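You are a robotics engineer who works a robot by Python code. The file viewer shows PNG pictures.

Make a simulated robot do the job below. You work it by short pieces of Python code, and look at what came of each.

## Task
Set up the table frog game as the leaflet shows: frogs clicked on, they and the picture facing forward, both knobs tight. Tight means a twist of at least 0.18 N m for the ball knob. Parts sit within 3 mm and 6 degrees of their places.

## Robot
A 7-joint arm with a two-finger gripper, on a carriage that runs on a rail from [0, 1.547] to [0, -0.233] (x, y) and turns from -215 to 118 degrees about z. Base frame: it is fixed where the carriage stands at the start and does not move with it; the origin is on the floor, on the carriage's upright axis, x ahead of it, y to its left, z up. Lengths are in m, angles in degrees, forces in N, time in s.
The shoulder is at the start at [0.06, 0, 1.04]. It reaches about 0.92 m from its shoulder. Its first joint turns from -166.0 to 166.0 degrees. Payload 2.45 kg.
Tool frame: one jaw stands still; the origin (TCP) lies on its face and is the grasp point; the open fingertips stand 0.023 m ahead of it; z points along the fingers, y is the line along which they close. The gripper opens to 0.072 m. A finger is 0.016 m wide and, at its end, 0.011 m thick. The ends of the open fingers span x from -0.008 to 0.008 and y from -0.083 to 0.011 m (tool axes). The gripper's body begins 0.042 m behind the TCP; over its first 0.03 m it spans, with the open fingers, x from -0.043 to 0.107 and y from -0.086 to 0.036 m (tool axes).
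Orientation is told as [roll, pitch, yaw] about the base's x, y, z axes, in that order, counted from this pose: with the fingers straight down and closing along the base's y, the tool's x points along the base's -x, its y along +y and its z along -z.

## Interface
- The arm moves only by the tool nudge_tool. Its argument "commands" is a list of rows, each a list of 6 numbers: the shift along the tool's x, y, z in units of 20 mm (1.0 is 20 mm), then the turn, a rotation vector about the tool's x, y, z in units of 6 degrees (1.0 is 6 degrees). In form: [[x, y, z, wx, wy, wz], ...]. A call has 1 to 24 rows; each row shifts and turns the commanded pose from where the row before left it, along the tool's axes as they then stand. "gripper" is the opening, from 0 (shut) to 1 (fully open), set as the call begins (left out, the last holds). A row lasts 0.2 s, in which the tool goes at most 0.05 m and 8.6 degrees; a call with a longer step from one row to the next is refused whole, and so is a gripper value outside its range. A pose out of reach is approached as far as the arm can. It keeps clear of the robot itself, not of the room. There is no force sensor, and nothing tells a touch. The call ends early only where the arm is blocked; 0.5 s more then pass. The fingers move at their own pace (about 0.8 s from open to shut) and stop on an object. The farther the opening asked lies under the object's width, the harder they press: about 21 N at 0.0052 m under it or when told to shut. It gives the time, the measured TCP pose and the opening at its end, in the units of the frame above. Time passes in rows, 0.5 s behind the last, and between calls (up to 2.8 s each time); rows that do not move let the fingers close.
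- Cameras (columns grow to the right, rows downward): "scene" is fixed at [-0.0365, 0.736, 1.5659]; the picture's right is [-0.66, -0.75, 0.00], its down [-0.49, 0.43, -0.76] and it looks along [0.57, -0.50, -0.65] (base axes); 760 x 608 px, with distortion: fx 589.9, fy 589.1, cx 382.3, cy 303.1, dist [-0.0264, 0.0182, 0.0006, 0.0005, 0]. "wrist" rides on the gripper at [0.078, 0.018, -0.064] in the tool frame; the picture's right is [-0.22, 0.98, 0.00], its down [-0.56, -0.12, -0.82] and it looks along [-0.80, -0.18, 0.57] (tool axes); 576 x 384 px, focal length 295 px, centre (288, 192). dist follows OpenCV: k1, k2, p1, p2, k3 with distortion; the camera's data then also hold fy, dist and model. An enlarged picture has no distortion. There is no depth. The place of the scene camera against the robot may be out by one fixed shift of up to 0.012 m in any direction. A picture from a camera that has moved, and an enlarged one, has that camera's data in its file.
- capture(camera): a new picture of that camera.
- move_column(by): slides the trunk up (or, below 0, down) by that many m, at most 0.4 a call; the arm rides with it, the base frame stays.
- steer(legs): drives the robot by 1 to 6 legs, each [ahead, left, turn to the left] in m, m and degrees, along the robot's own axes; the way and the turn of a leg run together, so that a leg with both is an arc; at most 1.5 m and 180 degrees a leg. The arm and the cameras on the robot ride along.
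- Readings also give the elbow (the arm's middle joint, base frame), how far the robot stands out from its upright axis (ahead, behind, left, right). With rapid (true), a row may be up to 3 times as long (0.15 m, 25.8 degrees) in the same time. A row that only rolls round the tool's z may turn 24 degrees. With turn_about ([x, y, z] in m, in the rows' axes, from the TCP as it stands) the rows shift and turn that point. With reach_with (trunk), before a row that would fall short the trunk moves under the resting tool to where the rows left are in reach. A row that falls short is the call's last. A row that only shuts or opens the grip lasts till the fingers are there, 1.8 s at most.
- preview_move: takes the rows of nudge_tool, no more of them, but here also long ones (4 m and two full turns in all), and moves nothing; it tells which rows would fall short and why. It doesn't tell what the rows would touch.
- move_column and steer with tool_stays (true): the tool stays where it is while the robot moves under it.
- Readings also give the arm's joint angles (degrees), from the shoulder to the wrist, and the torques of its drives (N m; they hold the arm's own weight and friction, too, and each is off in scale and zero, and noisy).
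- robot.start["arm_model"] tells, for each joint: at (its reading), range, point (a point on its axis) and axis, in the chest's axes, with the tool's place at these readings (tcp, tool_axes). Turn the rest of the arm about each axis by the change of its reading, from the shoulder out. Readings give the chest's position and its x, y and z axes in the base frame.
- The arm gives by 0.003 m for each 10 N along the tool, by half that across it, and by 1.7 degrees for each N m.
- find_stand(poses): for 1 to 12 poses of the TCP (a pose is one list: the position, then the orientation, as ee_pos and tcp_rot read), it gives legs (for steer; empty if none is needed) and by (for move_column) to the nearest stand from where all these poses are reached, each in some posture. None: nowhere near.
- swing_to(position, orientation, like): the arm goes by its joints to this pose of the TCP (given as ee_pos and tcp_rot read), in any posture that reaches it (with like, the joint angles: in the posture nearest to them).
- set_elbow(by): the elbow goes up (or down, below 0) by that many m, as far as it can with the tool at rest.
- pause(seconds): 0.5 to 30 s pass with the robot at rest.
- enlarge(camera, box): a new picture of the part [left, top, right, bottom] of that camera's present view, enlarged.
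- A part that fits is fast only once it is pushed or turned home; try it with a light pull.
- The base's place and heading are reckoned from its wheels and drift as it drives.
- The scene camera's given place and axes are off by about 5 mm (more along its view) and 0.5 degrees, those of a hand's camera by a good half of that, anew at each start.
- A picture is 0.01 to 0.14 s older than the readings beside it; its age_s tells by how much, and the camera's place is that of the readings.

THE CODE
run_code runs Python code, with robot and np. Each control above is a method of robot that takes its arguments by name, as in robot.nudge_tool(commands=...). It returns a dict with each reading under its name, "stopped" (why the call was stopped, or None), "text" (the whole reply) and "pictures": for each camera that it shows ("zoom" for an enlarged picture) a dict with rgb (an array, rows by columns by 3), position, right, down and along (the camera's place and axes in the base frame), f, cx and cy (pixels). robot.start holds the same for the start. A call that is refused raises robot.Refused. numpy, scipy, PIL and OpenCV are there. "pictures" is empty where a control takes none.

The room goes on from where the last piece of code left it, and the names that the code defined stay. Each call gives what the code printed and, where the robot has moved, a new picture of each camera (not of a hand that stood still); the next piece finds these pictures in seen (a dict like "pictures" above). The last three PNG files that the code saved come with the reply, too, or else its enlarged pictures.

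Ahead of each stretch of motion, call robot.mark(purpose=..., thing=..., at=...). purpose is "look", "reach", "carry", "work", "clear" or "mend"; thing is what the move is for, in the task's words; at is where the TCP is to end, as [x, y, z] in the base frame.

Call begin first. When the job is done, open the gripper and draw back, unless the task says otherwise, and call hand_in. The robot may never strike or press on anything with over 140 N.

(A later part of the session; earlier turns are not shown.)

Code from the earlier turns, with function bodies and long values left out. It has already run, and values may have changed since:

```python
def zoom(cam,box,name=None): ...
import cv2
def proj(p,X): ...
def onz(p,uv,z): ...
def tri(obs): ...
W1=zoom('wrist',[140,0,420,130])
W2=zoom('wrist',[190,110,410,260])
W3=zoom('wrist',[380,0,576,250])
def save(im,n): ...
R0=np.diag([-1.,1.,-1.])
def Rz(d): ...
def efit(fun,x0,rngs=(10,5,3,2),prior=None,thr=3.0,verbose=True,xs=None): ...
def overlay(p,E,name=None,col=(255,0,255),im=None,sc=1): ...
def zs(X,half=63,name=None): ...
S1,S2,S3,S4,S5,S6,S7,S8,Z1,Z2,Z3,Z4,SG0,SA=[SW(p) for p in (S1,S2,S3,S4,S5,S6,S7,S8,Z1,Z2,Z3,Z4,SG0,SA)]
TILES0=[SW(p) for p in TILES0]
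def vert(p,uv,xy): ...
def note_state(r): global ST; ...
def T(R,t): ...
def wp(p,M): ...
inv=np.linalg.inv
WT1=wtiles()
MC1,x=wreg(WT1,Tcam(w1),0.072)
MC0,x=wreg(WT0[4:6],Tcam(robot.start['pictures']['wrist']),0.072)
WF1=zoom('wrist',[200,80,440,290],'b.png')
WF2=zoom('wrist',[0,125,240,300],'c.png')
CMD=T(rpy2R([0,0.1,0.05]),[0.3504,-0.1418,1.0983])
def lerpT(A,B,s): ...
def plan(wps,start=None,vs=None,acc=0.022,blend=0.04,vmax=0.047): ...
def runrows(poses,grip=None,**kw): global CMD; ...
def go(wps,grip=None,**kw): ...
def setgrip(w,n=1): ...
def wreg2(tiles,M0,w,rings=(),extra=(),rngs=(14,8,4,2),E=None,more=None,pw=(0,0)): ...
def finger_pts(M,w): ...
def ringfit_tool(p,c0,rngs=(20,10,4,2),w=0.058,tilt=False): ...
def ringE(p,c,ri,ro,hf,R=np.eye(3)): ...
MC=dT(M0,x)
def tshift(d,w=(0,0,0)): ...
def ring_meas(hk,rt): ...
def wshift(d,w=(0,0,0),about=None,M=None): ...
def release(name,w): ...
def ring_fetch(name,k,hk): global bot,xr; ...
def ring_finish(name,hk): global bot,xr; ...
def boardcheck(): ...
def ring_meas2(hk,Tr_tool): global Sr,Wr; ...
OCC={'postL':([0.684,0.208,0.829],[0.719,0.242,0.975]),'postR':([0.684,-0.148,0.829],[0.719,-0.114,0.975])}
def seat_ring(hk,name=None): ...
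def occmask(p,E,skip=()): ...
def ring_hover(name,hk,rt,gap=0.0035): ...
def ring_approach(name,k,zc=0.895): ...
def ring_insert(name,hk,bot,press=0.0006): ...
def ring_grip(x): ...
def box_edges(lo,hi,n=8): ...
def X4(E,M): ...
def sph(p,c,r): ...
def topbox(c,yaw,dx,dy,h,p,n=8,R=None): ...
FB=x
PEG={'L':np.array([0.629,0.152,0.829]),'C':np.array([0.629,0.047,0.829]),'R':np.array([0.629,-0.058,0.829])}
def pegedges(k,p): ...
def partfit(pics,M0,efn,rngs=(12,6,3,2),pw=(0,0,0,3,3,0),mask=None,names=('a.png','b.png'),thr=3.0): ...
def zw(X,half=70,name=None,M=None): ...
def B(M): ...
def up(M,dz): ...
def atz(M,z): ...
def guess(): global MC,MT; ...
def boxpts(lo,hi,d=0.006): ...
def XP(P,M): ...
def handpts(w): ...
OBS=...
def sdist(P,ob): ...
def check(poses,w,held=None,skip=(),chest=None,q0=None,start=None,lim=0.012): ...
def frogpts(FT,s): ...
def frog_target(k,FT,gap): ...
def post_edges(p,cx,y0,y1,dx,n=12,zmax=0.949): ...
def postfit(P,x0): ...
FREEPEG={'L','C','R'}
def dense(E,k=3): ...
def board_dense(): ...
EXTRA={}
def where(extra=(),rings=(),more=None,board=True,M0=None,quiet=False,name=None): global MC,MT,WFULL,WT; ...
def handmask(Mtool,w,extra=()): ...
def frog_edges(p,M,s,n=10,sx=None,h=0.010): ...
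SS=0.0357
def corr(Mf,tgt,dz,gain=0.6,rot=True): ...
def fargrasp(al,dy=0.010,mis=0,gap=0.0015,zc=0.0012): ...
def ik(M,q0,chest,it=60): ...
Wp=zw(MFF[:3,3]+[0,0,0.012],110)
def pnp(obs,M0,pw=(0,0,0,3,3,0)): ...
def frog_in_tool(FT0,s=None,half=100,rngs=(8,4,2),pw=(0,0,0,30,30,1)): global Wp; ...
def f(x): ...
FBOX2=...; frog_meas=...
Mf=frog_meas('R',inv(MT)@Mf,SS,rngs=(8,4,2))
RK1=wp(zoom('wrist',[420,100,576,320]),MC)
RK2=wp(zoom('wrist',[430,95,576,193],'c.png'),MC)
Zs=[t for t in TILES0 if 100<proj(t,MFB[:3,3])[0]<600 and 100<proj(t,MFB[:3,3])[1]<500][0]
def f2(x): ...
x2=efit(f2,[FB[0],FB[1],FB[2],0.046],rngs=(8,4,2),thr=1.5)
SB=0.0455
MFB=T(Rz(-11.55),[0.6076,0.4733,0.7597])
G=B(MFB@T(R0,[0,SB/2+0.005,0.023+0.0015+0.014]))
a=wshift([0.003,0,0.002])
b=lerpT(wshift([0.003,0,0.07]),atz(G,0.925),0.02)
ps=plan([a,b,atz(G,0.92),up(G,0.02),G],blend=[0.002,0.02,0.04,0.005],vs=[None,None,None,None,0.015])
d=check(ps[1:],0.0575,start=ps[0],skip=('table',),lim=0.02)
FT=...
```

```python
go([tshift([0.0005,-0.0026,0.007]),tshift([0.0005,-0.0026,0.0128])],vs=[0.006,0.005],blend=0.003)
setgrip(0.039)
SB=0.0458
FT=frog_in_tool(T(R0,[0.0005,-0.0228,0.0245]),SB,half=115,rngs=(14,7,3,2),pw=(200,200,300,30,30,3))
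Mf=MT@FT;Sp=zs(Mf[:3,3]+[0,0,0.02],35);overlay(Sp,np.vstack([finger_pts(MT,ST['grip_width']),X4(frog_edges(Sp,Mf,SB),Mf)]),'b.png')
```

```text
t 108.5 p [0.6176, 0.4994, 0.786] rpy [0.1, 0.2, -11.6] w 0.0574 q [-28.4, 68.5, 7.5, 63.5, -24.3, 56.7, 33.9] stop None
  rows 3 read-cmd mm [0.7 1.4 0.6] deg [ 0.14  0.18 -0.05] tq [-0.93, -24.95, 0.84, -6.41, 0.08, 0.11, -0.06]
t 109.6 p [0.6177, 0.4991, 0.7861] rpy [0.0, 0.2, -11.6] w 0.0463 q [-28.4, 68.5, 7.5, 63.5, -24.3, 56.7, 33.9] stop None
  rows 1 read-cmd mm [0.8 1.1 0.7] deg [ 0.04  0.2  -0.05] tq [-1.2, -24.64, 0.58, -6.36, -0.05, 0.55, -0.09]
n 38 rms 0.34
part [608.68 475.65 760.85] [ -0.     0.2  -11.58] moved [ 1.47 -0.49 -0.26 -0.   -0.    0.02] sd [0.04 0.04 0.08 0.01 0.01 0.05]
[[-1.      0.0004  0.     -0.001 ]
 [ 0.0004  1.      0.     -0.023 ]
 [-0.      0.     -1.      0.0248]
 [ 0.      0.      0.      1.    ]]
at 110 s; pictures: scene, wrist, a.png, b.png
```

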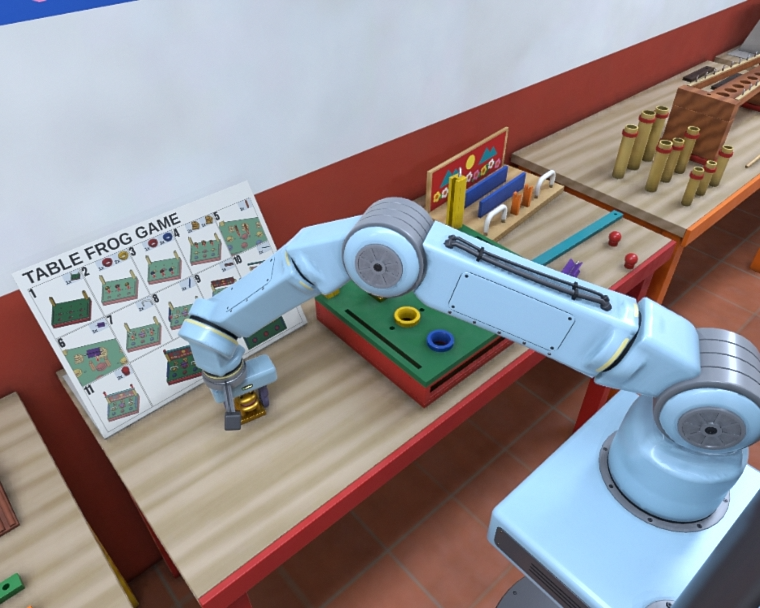

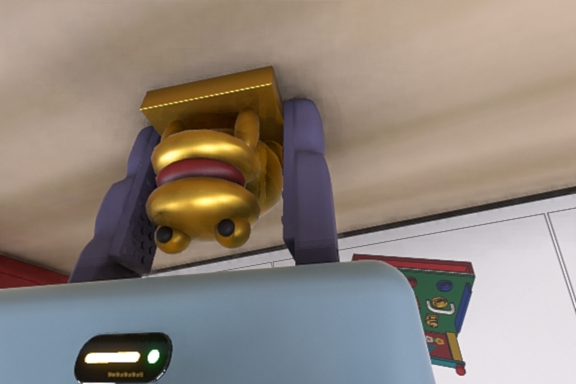

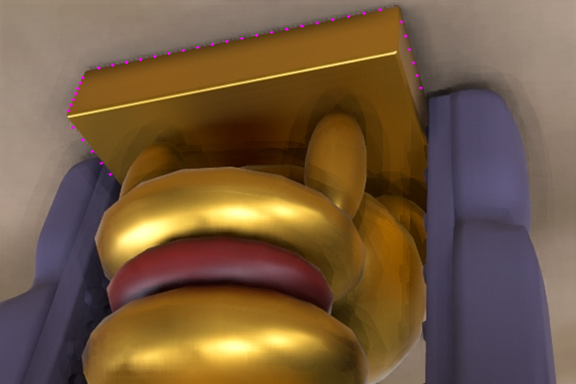

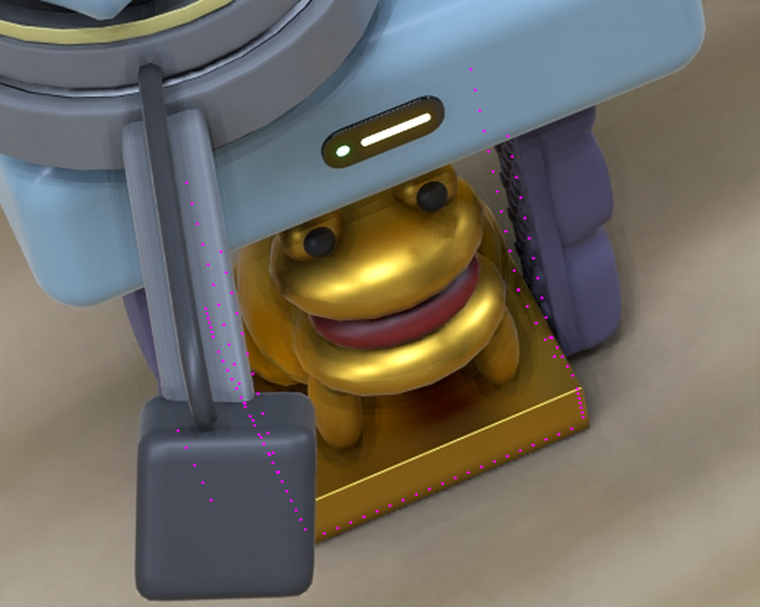

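```python
OBS.pop('bigfrog');SB=0.046
G=frog_target('C',FT,0.0105)
ps=plan([atz(CMD,0.922),atz(G,0.922),up(G,0.008),G],blend=[0.04,0.025,0.002],vs=[None,None,None,0.008])
d=check(ps,0.046,frogpts(FT,0.046),skip=('table',),lim=0.02)
if d>0.004:
    robot.mark(purpose='carry',thing='big frog',at=list(up(G,-0.0105)[:3,3]))
    runrows(ps)
    FREEPEG.discard('C')
    FBOXB=[([-.027,-.048,-.038],[.026,.002,.026])]
    def frogL_e(k):
        return lambda q:X4(frog_edges(q,T(np.eye(3),PEG[k]+[-0.0001,0.0001,0.0002]),SS),T(np.eye(3),PEG[k]+[-0.0001,0.0001,0.0002]))
    EXTRA['frogL']=frogL_e('L');EXTRA['frogR']=frogL_e('R')
    where(FBOXB,name='c.png')
    Mf=frog_meas('C',FT,SB,rngs=(12,6,3,2))
```

```text
16 rows; ik err 0.0000 q end [ 14.  51.  10.  89. -25.  48. -11.] min q4 64 min|q6| 48 q7 range -13.0 34.0
  close: [(('held', 'board'), np.float64(10.5), 15), (('mov', 'board'), np.float64(12.3), 15), (('fix', 'board'), np.float64(12.3), 15)]
t 113.2 p [0.6316, 0.0713, 0.8651] rpy [0.2, 0.0, 0.0] w 0.0463 q [15.5, 51.3, 12.3, 88.8, -27.0, 48.2, -9.4] stop None
  rows 16 read-cmd mm [-1.2  1.3  0.8] deg [ 0.2  -0.    0.02] tq [-0.94, -23.57, 1.5, -6.39, 0.02, -0.02, -0.07]
n 94 rms 0.32
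tool W [627.17  70.95 863.46   0.07   0.    -0.01] true-cmd [-0.8   0.96 -0.79] [0.07 0.   0.01] sd [0.02 0.07 0.05 0.04 0.04 0.03]
n 69 rms 0.34
part [628.16  48.27 838.84] [-0.38  0.15 -0.19] moved [-0.05  0.28  0.16 -0.45  0.14 -0.2 ] sd [0.03 0.03 0.06 0.07 0.15 0.06]
frog - peg [-0.84  1.27  9.84]
at 113 s; pictures: scene, wrist, c.png, a.png, b.png
```

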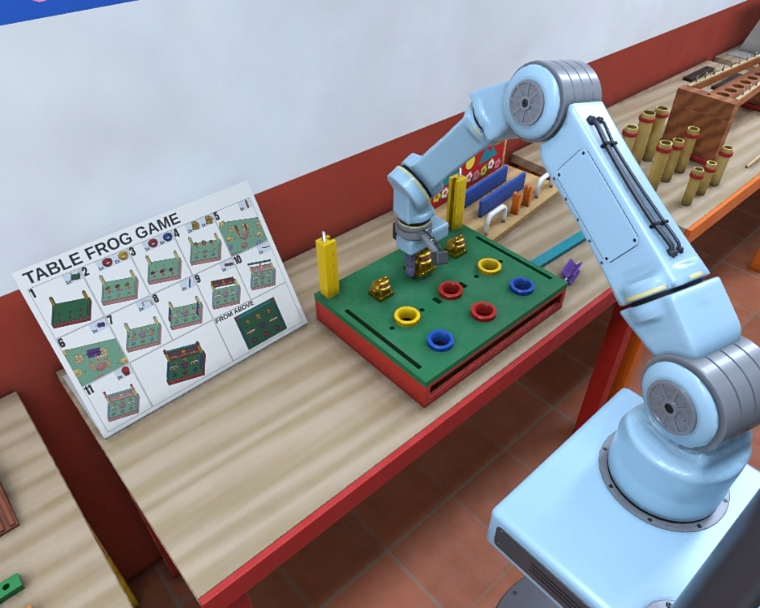

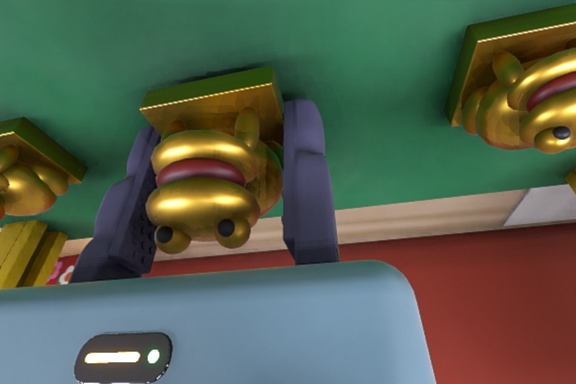

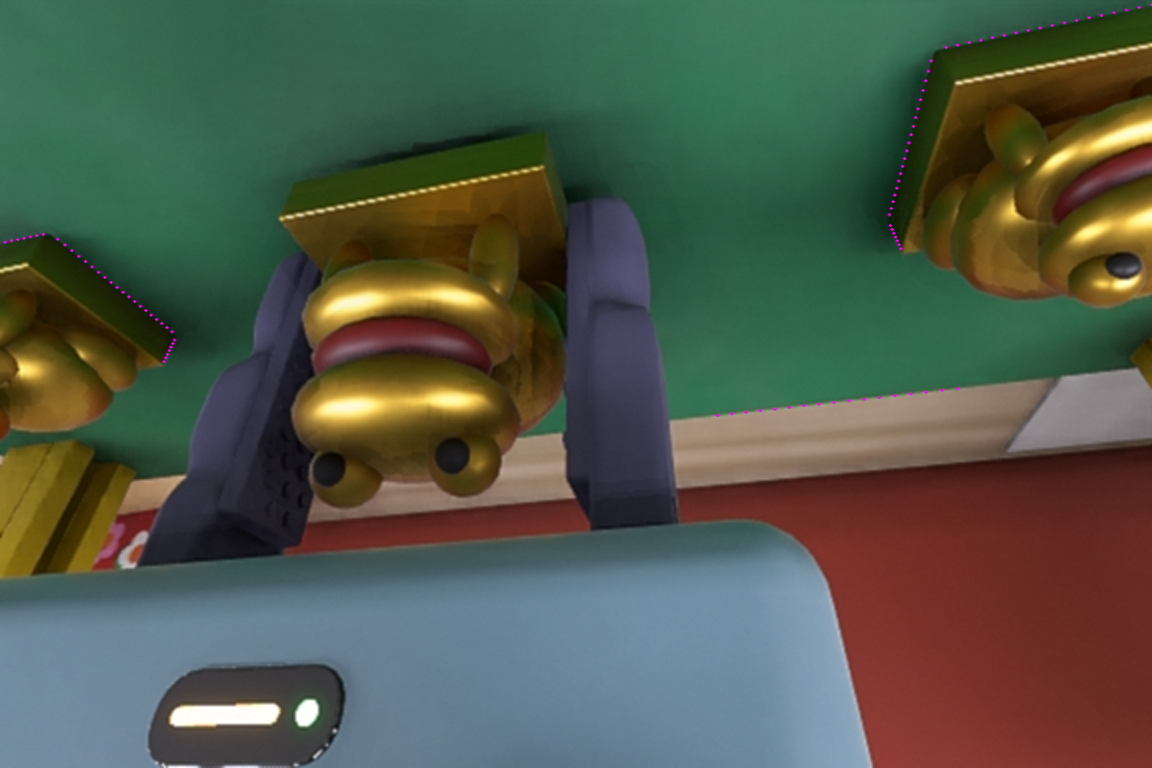

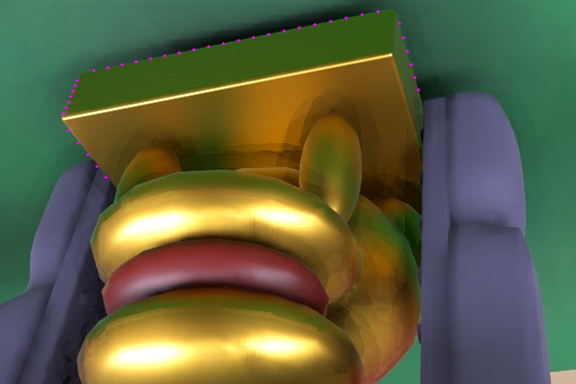

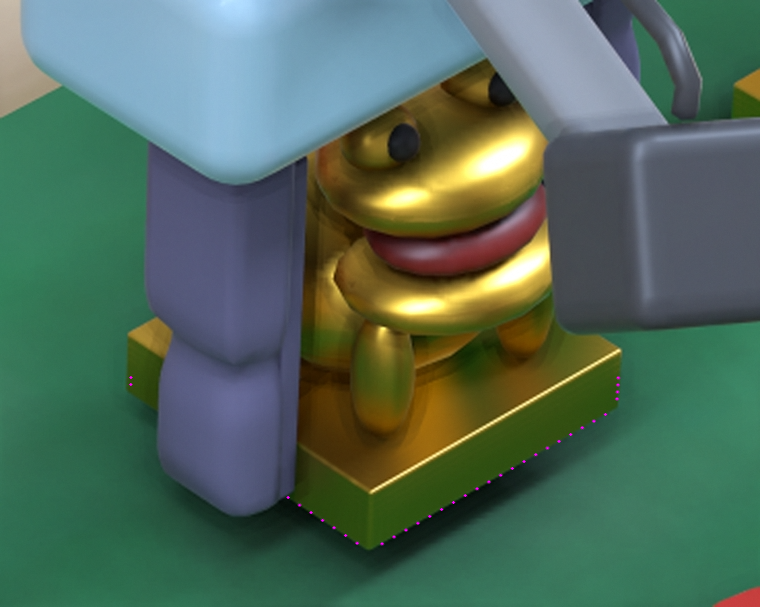

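```python
FT=inv(MT)@Mf
G=corr(Mf,T(np.eye(3),PEG['C']+[-0.0002,0,0]),0.0040,rot=False)
robot.mark(purpose='work',thing='big frog',at=list(up(G,-0.004)[:3,3]))
go([up(G,0.004),G],vs=[0.0015,0.002],blend=0.001)
where(FBOXB);Mf=frog_meas('C',FT,SB,rngs=(8,4,2))
if Mf[2,3]-0.829<0.0052:
    go([wshift([0,0,-(Mf[2,3]-0.829)-0.0055])],vs=[0.003])
    where(FBOXB,M0=up(MT,-0.0035));Mf=frog_meas('C',FT,SB,rngs=(10,5,2))
```

```text
t 114.5 p [0.6325, 0.0696, 0.8583] rpy [0.2, 0.0, -0.1] w 0.0463 q [15.5, 51.9, 12.2, 88.6, -27.0, 47.7, -9.3] stop None
  rows 4 read-cmd mm [-0.6  0.5  0.2] deg [ 0.2  -0.   -0.08] tq [-0.45, -23.85, 1.66, -6.77, -0.07, -0.16, -0.11]
n 83 rms 0.29
tool W [627.45  70.04 857.61   0.05   0.04  -0.15] true-cmd [-0.84  0.94 -0.49] [ 0.05  0.04 -0.13] sd [0.02 0.07 0.05 0.04 0.04 0.03]
n 69 rms 0.33
part [628.58  47.14 832.58] [-0.39  0.08 -0.47] moved [ 0.22 -0.21 -0.41  0.01 -0.1  -0.15] sd [0.03 0.03 0.06 0.06 0.14 0.05]
frog - peg [-0.42  0.14  3.58]
t 115.3 p [0.633, 0.0712, 0.856] rpy [0.1, 0.0, -0.1] w 0.0463 q [15.3, 52.3, 12.0, 88.5, -27.0, 47.4, -9.0] stop None
  rows 4 read-cmd mm [-0.1  2.1  7. ] deg [ 0.1  -0.   -0.08] tq [0.38, -18.13, 0.67, -6.0, -0.18, -1.14, -0.25]
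n 87 rms 0.31
tool W [627.24  70.48 854.65  -0.06   0.04  -0.23] true-cmd [-1.05  1.38  5.63] [-0.06  0.04 -0.21] sd [0.02 0.07 0.05 0.04 0.04 0.03]
n 68 rms 0.43
part [628.86  46.85 828.89] [ 0.01  0.12 -0.14] moved [ 0.74 -0.89 -1.18  0.52 -0.06  0.27] sd [0.06 0.08 0.11 0.09 0.19 0.07]
frog - peg [-0.14 -0.15 -0.11]
at 115 s; pictures: scene, wrist, a.png, b.png
```

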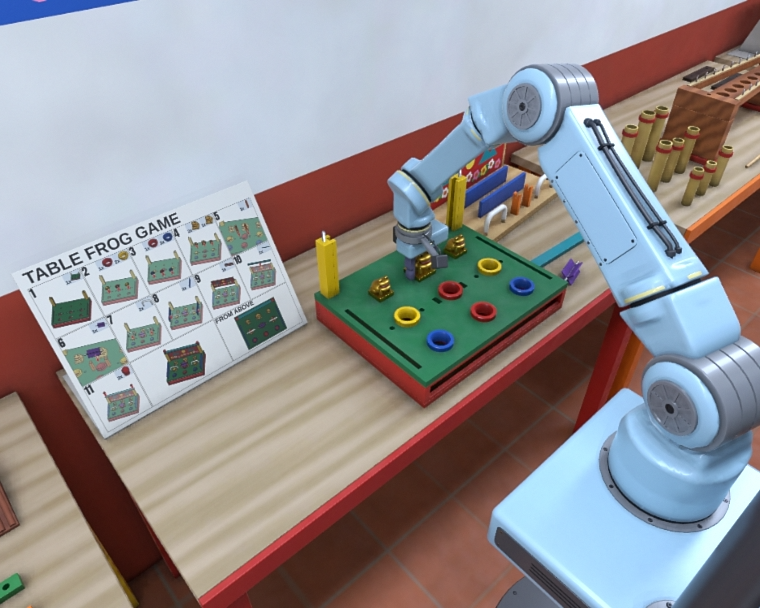

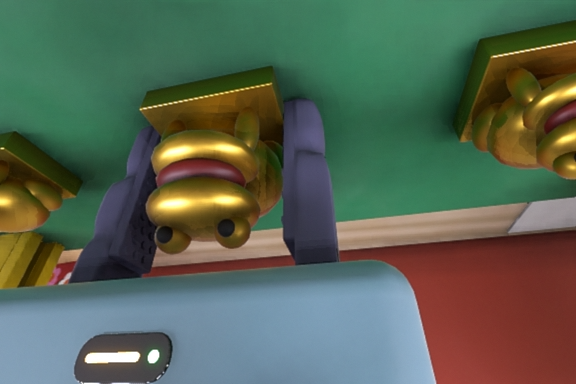

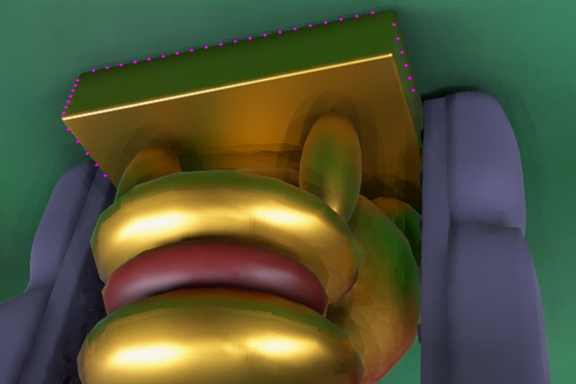

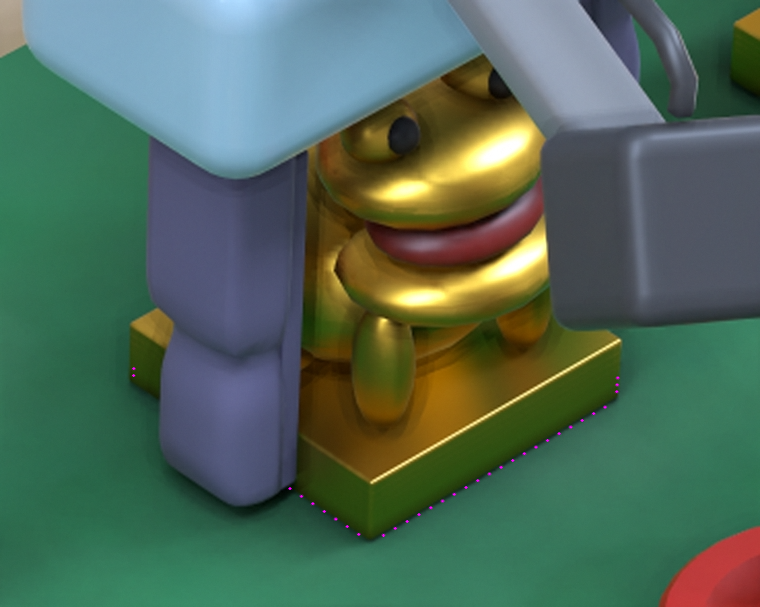

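```python
go([wshift([0,0,0.0056+0.0025])],vs=[0.004])
where(FBOXB,M0=up(MT,0.0));Mf=frog_meas('C',inv(MT)@Mf,SB,rngs=(6,3,2))
if Mf[2,3]-0.829<0.0006:
    release('big frog',0.056)
    OBS['frogC']=(np.eye(4),PEG['C']+[-.026,-.023,0],PEG['C']+[.023,.023,.061]);OCC['frogC']=OBS['frogC'][1:]
    EXTRA['frogC']=lambda q:X4(frog_edges(q,T(np.eye(3),PEG['C']),0.0463),T(np.eye(3),PEG['C']))
RA=zs([0.69,-0.27,0.80],32,'a.png');RB=zs([0.70,-0.37,0.80],25,'b.png');RC=zs([0.71,-0.47,0.80],32,'c.png')
```

```text
t 116.4 p [0.6316, 0.0702, 0.8584] rpy [0.3, 0.0, 0.0] w 0.0463 q [15.6, 51.9, 12.2, 88.7, -26.8, 47.6, -9.4] stop None
  rows 3 read-cmd mm [-1.5  1.1  1.3] deg [ 0.3  -0.    0.02] tq [0.22, -23.95, 0.29, -7.03, -0.35, -0.18, -0.08]
n 85 rms 0.31
tool W [627.23  70.08 857.39   0.11  -0.05  -0.17] true-cmd [-1.06  0.97  0.27] [ 0.11 -0.05 -0.14] sd [0.02 0.08 0.05 0.05 0.04 0.03]
n 51 rms 0.52
part [628.63  46.86 829.08] [0.32 0.02 0.19] moved [-0.23  0.02  0.2   0.31 -0.1   0.34] sd [0.05 0.05 0.1  0.15 0.24 0.11]
frog - peg [-0.37 -0.14  0.08]
t 116.9 p [0.6346, 0.0695, 0.858] rpy [0.4, 0.0, 0.0] w 0.0559 q [15.7, 52.0, 12.3, 88.5, -26.7, 47.8, -9.6] stop None
  rows 1 read-cmd mm [1.5 0.4 0.9] deg [ 0.4  -0.    0.02] tq [0.84, -22.6, -0.23, -5.87, -0.34, -0.14, -0.06]
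at 117 s; pictures: scene, wrist, a.png, b.png, c.png
```

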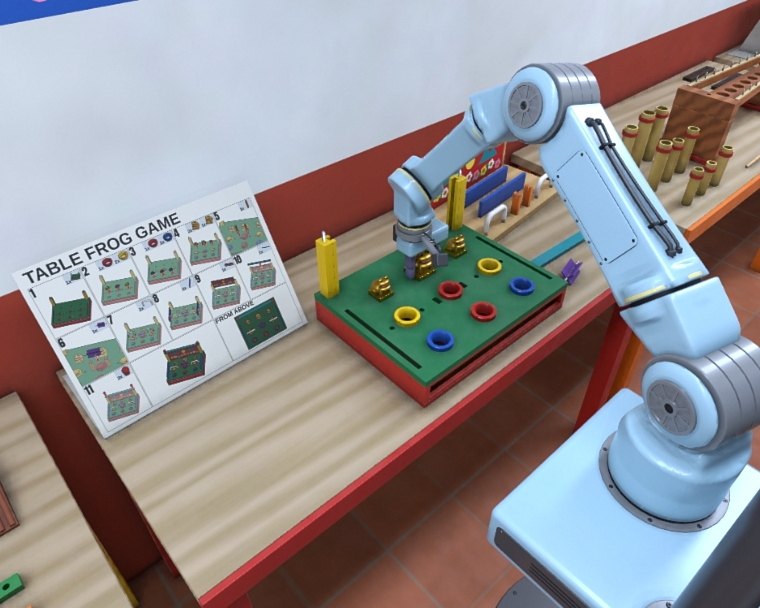

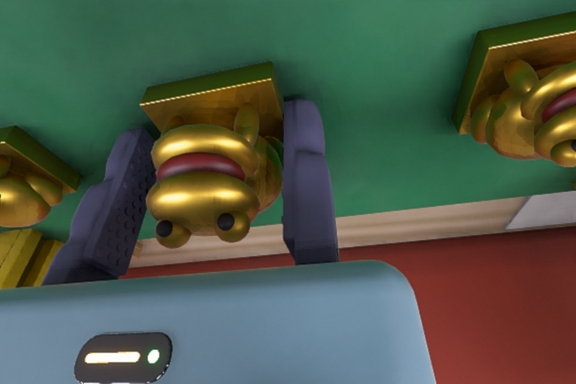

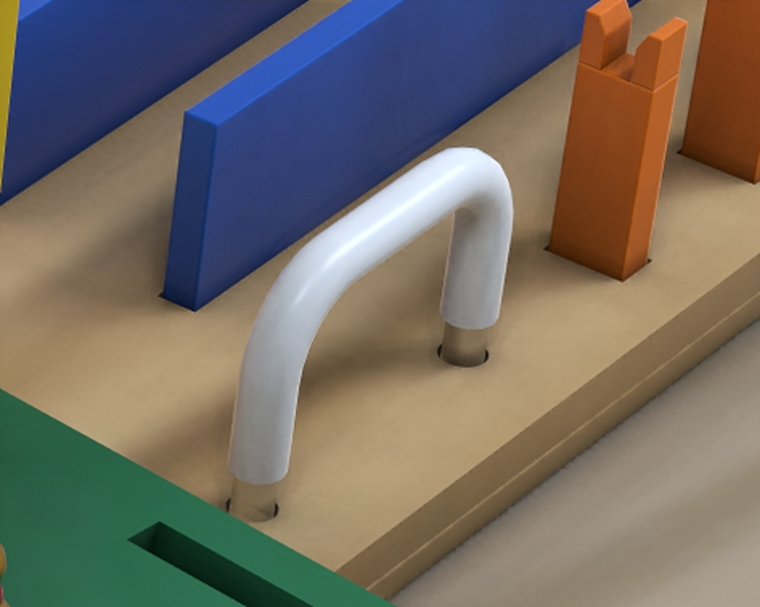

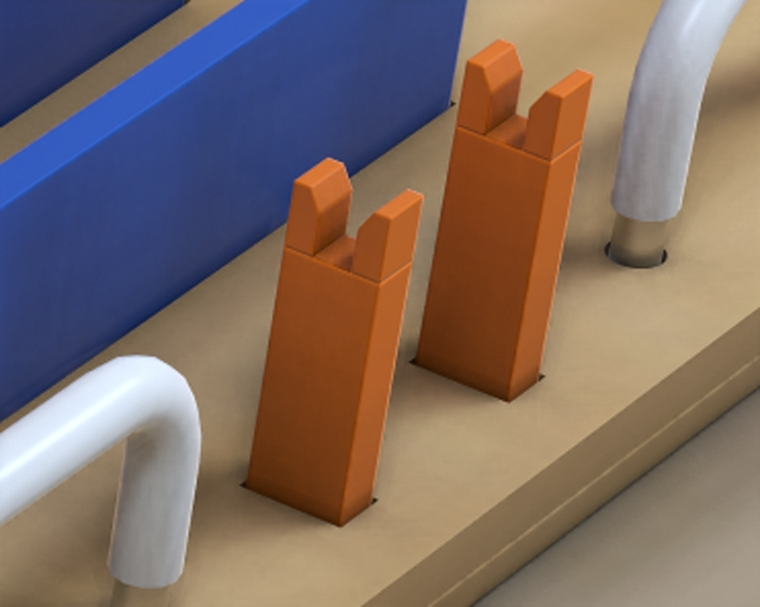

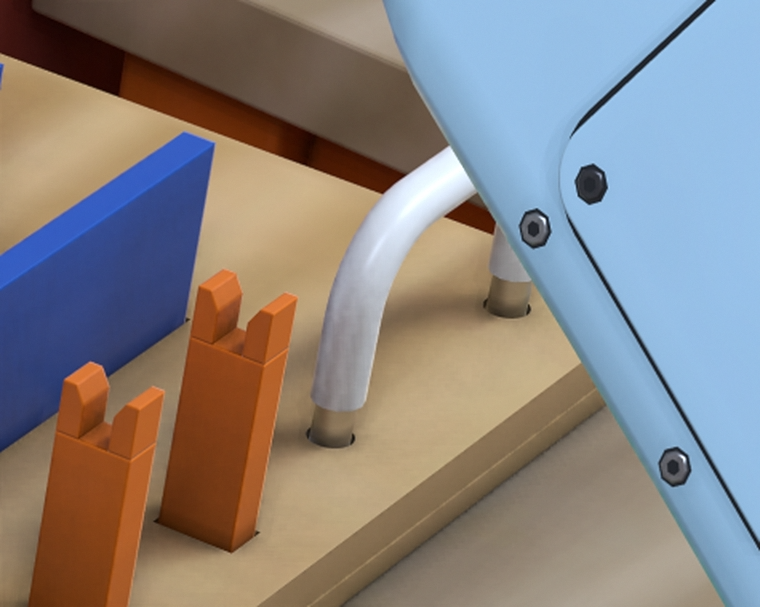

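```python
overlay(Wp,X4(frog_edges(Wp,Mf,SB),Mf),'a.png');overlay(Sp,X4(frog_edges(Sp,Mf,SB),Mf),'b.png')
Mpull=partfit([Wp,Sp],up(Mf,0.0027),lambda p,M:frog_edges(p,M,SB),rngs=(6,3,2),pw=(100,100,100,2,2,0),mask=handmask(MT,0.0463),thr=1.5,names=())
where(FBOXB)
Wp2=zw(PEG['C']+[0,0,0.006],115);Sp2=zs(PEG['C']+[0,0,0.015],25)
Mnow=partfit([Wp2,Sp2],T(np.eye(3),PEG['C']),lambda p,M:frog_edges(p,M,SB),rngs=(12,6,3,2),pw=(100,100,100,2,2,0),mask=handmask(MT,0.056),thr=1.5,names=(None,'c.png'))
```

```text
n 65 rms 0.26
part [628.05  47.58 833.  ] [0.25 0.09 0.01] moved [-0.58  0.72  1.22 -0.07  0.06 -0.18] sd [0.02 0.03 0.05 0.06 0.13 0.04]
n 77 rms 0.30
tool W [628.18  70.01 857.43   0.28  -0.05  -0.02] true-cmd [-0.11  0.91  0.31] [ 0.28 -0.05  0.01] sd [0.03 0.07 0.05 0.04 0.04 0.03]
n 51 rms 0.39
part [628.34  47.56 831.14] [ 0.81 -0.16  0.4 ] moved [-0.66  0.56  2.14  0.81 -0.16  0.4 ] sd [0.03 0.03 0.07 0.08 0.17 0.07]
at 117 s; pictures: a.png, b.png, c.png
```

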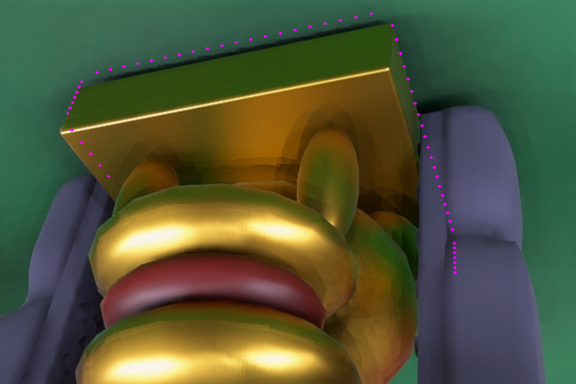

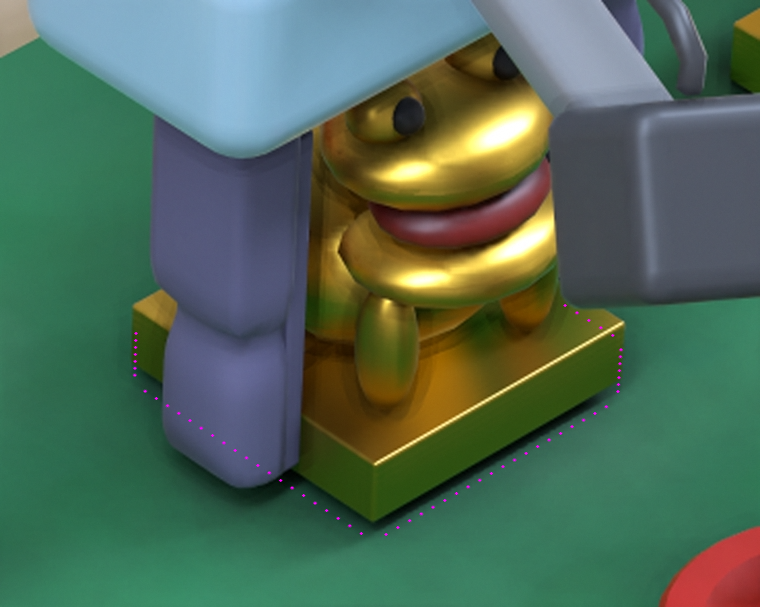

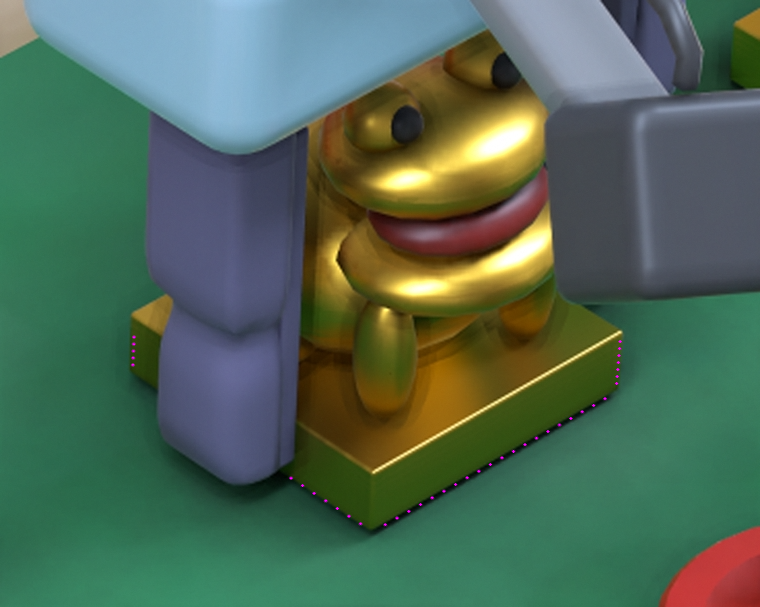

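```python
robot.mark(purpose='mend',thing='big frog',at=list(wshift([0,0,-0.003])[:3,3]))
setgrip(0.039)
go([wshift([0.0003,0,-0.0022-0.0115])],vs=[0.004])
where(FBOXB,M0=up(MT,-0.002))
def frog_abs(k,s,z0=0.0005):
    global Wp,Sp
    Wp=zw(PEG[k]+[0,0,0.006],115);Sp=zs(PEG[k]+[0,0,0.015],25)
    return partfit([Wp,Sp],T(np.eye(3),PEG[k]+[0,0,z0]),lambda p,M:frog_edges(p,M,s),rngs=(12,6,3,2),pw=(100,100,100,2,2,0),mask=handmask(MT,ST['grip_width']),thr=1.5)
Mf=frog_abs('C',0.0462)
```

```text
t 117.5 p [0.6346, 0.0695, 0.8581] rpy [0.3, 0.0, 0.0] w 0.0469 q [15.6, 52.0, 12.2, 88.5, -26.8, 47.7, -9.5] stop None
  rows 1 read-cmd mm [1.5 0.4 1. ] deg [ 0.3  -0.    0.02] tq [1.16, -22.13, 0.04, -6.87, -0.34, -0.3, -0.16]
t 118.8 p [0.6345, 0.071, 0.8536] rpy [-0.7, -0.2, 0.1] w 0.0469 q [14.7, 52.5, 11.4, 88.4, -27.1, 46.9, -8.5] stop None
  rows 4 read-cmd mm [ 1.1  1.9 10.2] deg [-0.7  -0.2   0.12] tq [0.59, -13.88, -1.11, -4.06, -0.3, -1.47, 0.0]
n 86 rms 0.33
tool W [628.22  70.57 853.01  -0.61  -0.15  -0.07] true-cmd [-0.37  1.46  9.6 ] [-0.61 -0.15 -0.05] sd [0.03 0.08 0.05 0.05 0.04 0.04]
n 65 rms 0.42
part [628.55  47.38 829.58] [ 0.14 -0.13 -0.21] moved [-0.45  0.38  0.08  0.14 -0.13 -0.21] sd [0.04 0.04 0.08 0.08 0.18 0.07]
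at 119 s; pictures: scene, wrist, a.png, b.png
```

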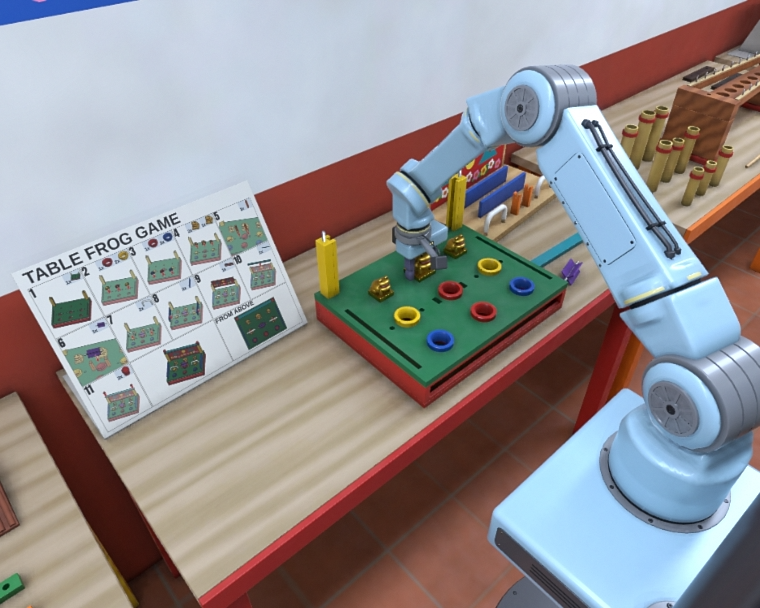

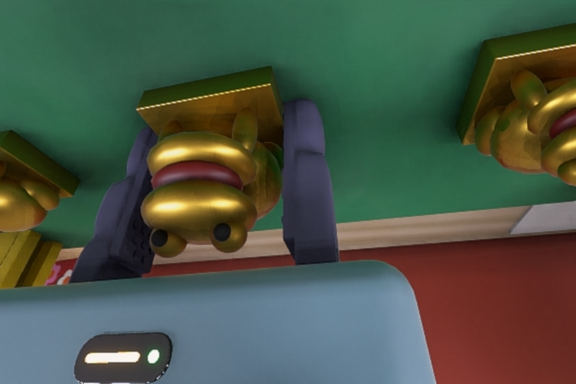

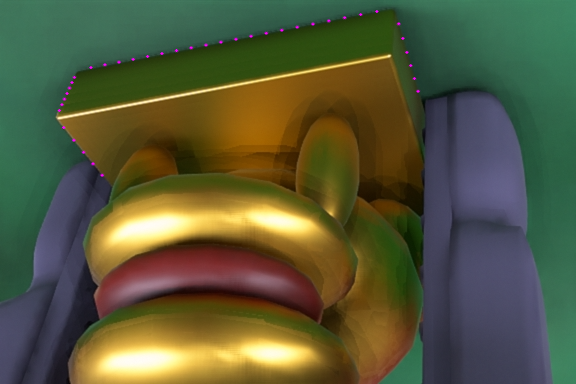

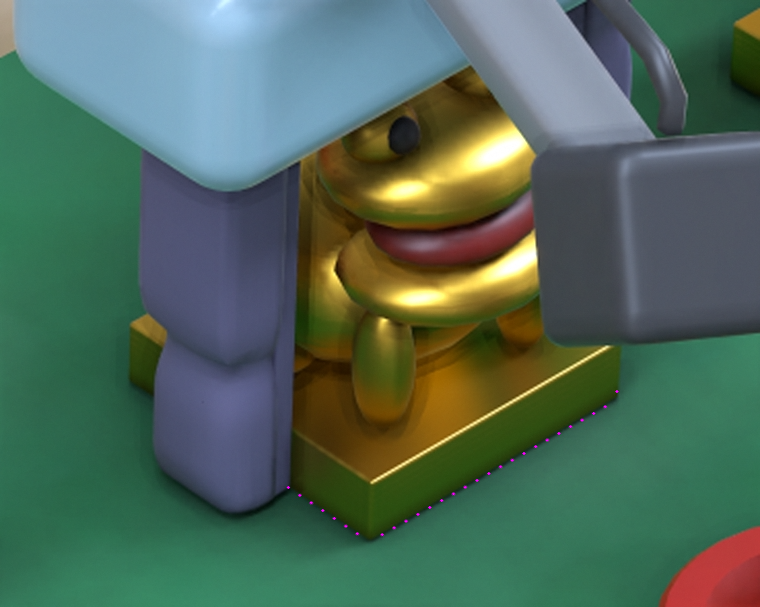

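```python
Sp_press=Sp;z0=MT[2,3]
robot.mark(purpose='work',thing='big frog',at=list(wshift([0,0,0.0096+0.002])[:3,3]))
go([wshift([0,0,0.0096+0.0022])],vs=[0.005])
where(FBOXB,M0=up(MT,0.001));Mf=frog_abs('C',0.0462,0.001)
def shift_between(p,q,box):
    l,t_,r,b=box;A=cv2.cvtColor(p['rgb'],cv2.COLOR_RGB2GRAY).astype(np.float32);Bq=cv2.cvtColor(q['rgb'],cv2.COLOR_RGB2GRAY).astype(np.float32)
    m=cv2.matchTemplate(Bq,A[t_:b,l:r],cv2.TM_CCOEFF_NORMED);_,v,_,(x,y)=cv2.minMaxLoc(m);return (x-l-(q['cx']-p['cx']),y-t_-(q['cy']-p['cy']),round(v,2))
print('tool rose mm',(MT[2,3]-z0)*1000,'frog px shift',shift_between(Sp_press,Sp,(330,330,470,500)))
```

```text
t 119.6 p [0.6346, 0.0709, 0.8537] rpy [-0.3, -0.1, 0.0] w 0.0469 q [14.9, 52.3, 11.5, 88.7, -26.9, 47.0, -8.8] stop None
  rows 3 read-cmd mm [ 1.2  1.8 -1.5] deg [-0.3  -0.1   0.02] tq [1.77, -26.05, -0.02, -7.51, -0.39, -0.08, -0.15]
n 87 rms 0.32
tool W [628.31  70.69 852.93  -0.59  -0.11  -0.15] true-cmd [-0.28  1.59 -2.28] [-0.59 -0.11 -0.13] sd [0.02 0.07 0.05 0.04 0.04 0.03]
n 63 rms 0.42
part [628.64  47.49 829.43] [-0.16 -0.14 -0.34] moved [-0.36  0.49 -0.57 -0.16 -0.14 -0.34] sd [0.05 0.06 0.09 0.16 0.19 0.11]
tool rose mm -0.08137397907881372 frog px shift (0.0, 0.0, 1.0)
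at 120 s; pictures: scene, wrist, a.png, b.png
```

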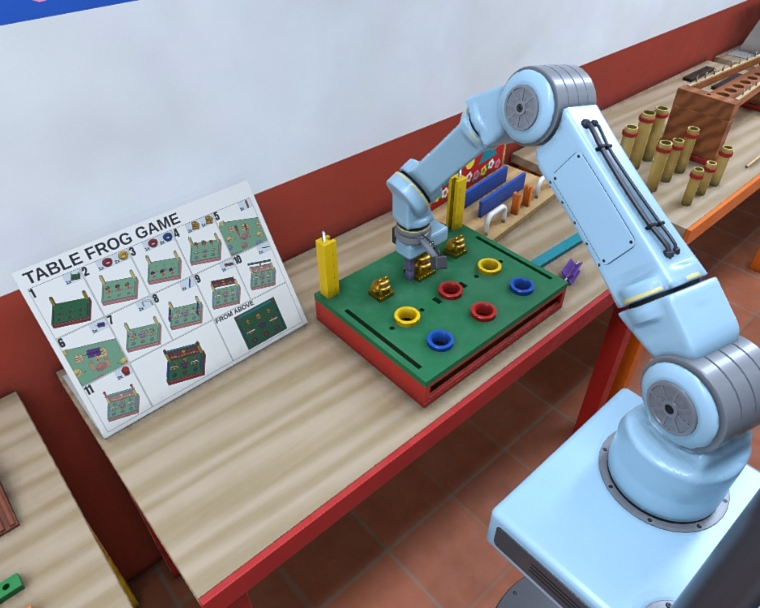

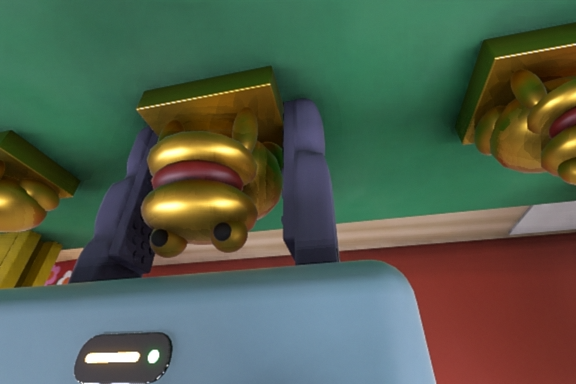

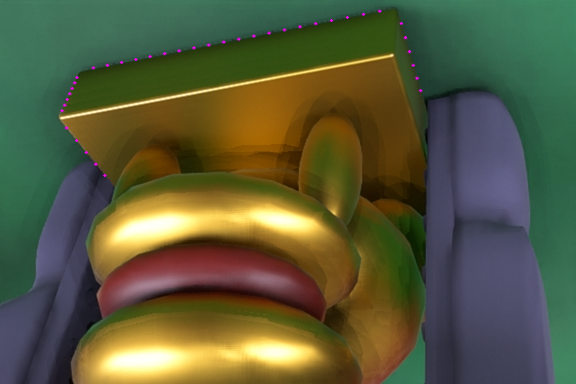

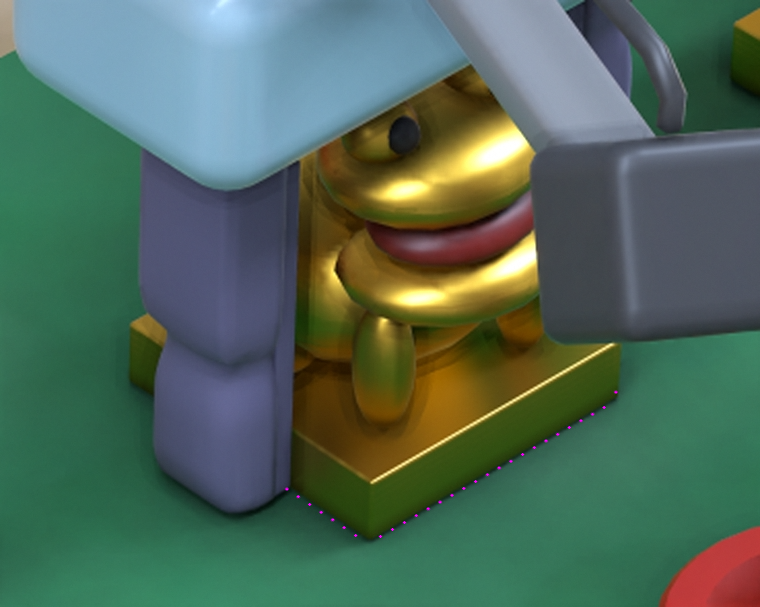

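```python
release('big frog',0.056)
WT1w=[wp(p,MC1) for p in WT1];WF1w=wp(WF1,MC1);WF2w=wp(WF2,MC1)
W1w,W2w,W3w=[wp(p,MC0) for p in(W1,W2,W3)]
print('rack corner',tri([(S2,(686,340)),(W2w,(30,149))]),vert(S8,(689,197),onz(S8,(684,227),0.760)[:2]),onz(S8,(684,227),0.760))
for zr in(0.776,0.778,0.780):
    print(zr,[onz(RK2,u,zr).round(4) for u in[(575,156),(414,204),(463,196),(391,232)]],[onz(S7,u,zr).round(4) for u in[(50,578),(97,583),(112,591),(130,580)]])
save(cv2.resize(WT1w[3]['rgb'],None,fx=2,fy=2,interpolation=cv2.INTER_CUBIC),'a.png');save(cv2.resize(WT1w[4]['rgb'],None,fx=2,fy=2,interpolation=cv2.INTER_CUBIC),'b.png');save(cv2.resize(RK1['rgb'],None,fx=2,fy=2,interpolation=cv2.INTER_CUBIC),'c.png')
```

```text
t 120.2 p [0.6334, 0.0708, 0.8568] rpy [0.0, -0.1, -0.1] w 0.0556 q [15.3, 52.1, 11.9, 88.5, -26.8, 47.4, -9.3] stop None
  rows 1 read-cmd mm [0.  1.7 1.6] deg [-0.   -0.1  -0.08] tq [1.34, -22.88, 0.01, -6.32, -0.3, 0.0, -0.16]
rack corner (array([ 0.6893, -0.5536,  0.7779]), [0.0001, 0.0001]) [ 0.693  -0.5597  0.7743] [ 0.6924 -0.56    0.76  ]
0.776 [array([ 0.8602, -0.1745,  0.776 ]), array([ 0.8374, -0.1867,  0.776 ]), array([ 0.8462, -0.1856,  0.776 ]), array([ 0.839 , -0.1978,  0.776 ])] [array([ 0.8612, -0.1756,  0.776 ]), array([ 0.8459, -0.1869,  0.776 ]), array([ 0.8377, -0.1871,  0.776 ]), array([ 0.8387, -0.1983,  0.776 ])]
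0.778 [array([ 0.8571, -0.1712,  0.778 ]), array([ 0.8346, -0.1833,  0.778 ]), array([ 0.8433, -0.1821,  0.778 ]), array([ 0.8362, -0.1942,  0.778 ])] [array([ 0.8589, -0.1733,  0.778 ]), array([ 0.8437, -0.1846,  0.778 ]), array([ 0.8355, -0.1848,  0.778 ]), array([ 0.8365, -0.1959,  0.778 ])]
0.78 [array([ 0.854, -0.168,  0.78 ]), array([ 0.8318, -0.1798,  0.78  ]), array([ 0.8404, -0.1787,  0.78  ]), array([ 0.8335, -0.1905,  0.78  ])] [array([ 0.8566, -0.1709,  0.78  ]), array([ 0.8415, -0.1822,  0.78  ]), array([ 0.8333, -0.1824,  0.78  ]), array([ 0.8343, -0.1936,  0.78  ])]
at 120 s; pictures: scene, wrist, a.png, b.png, c.png
```

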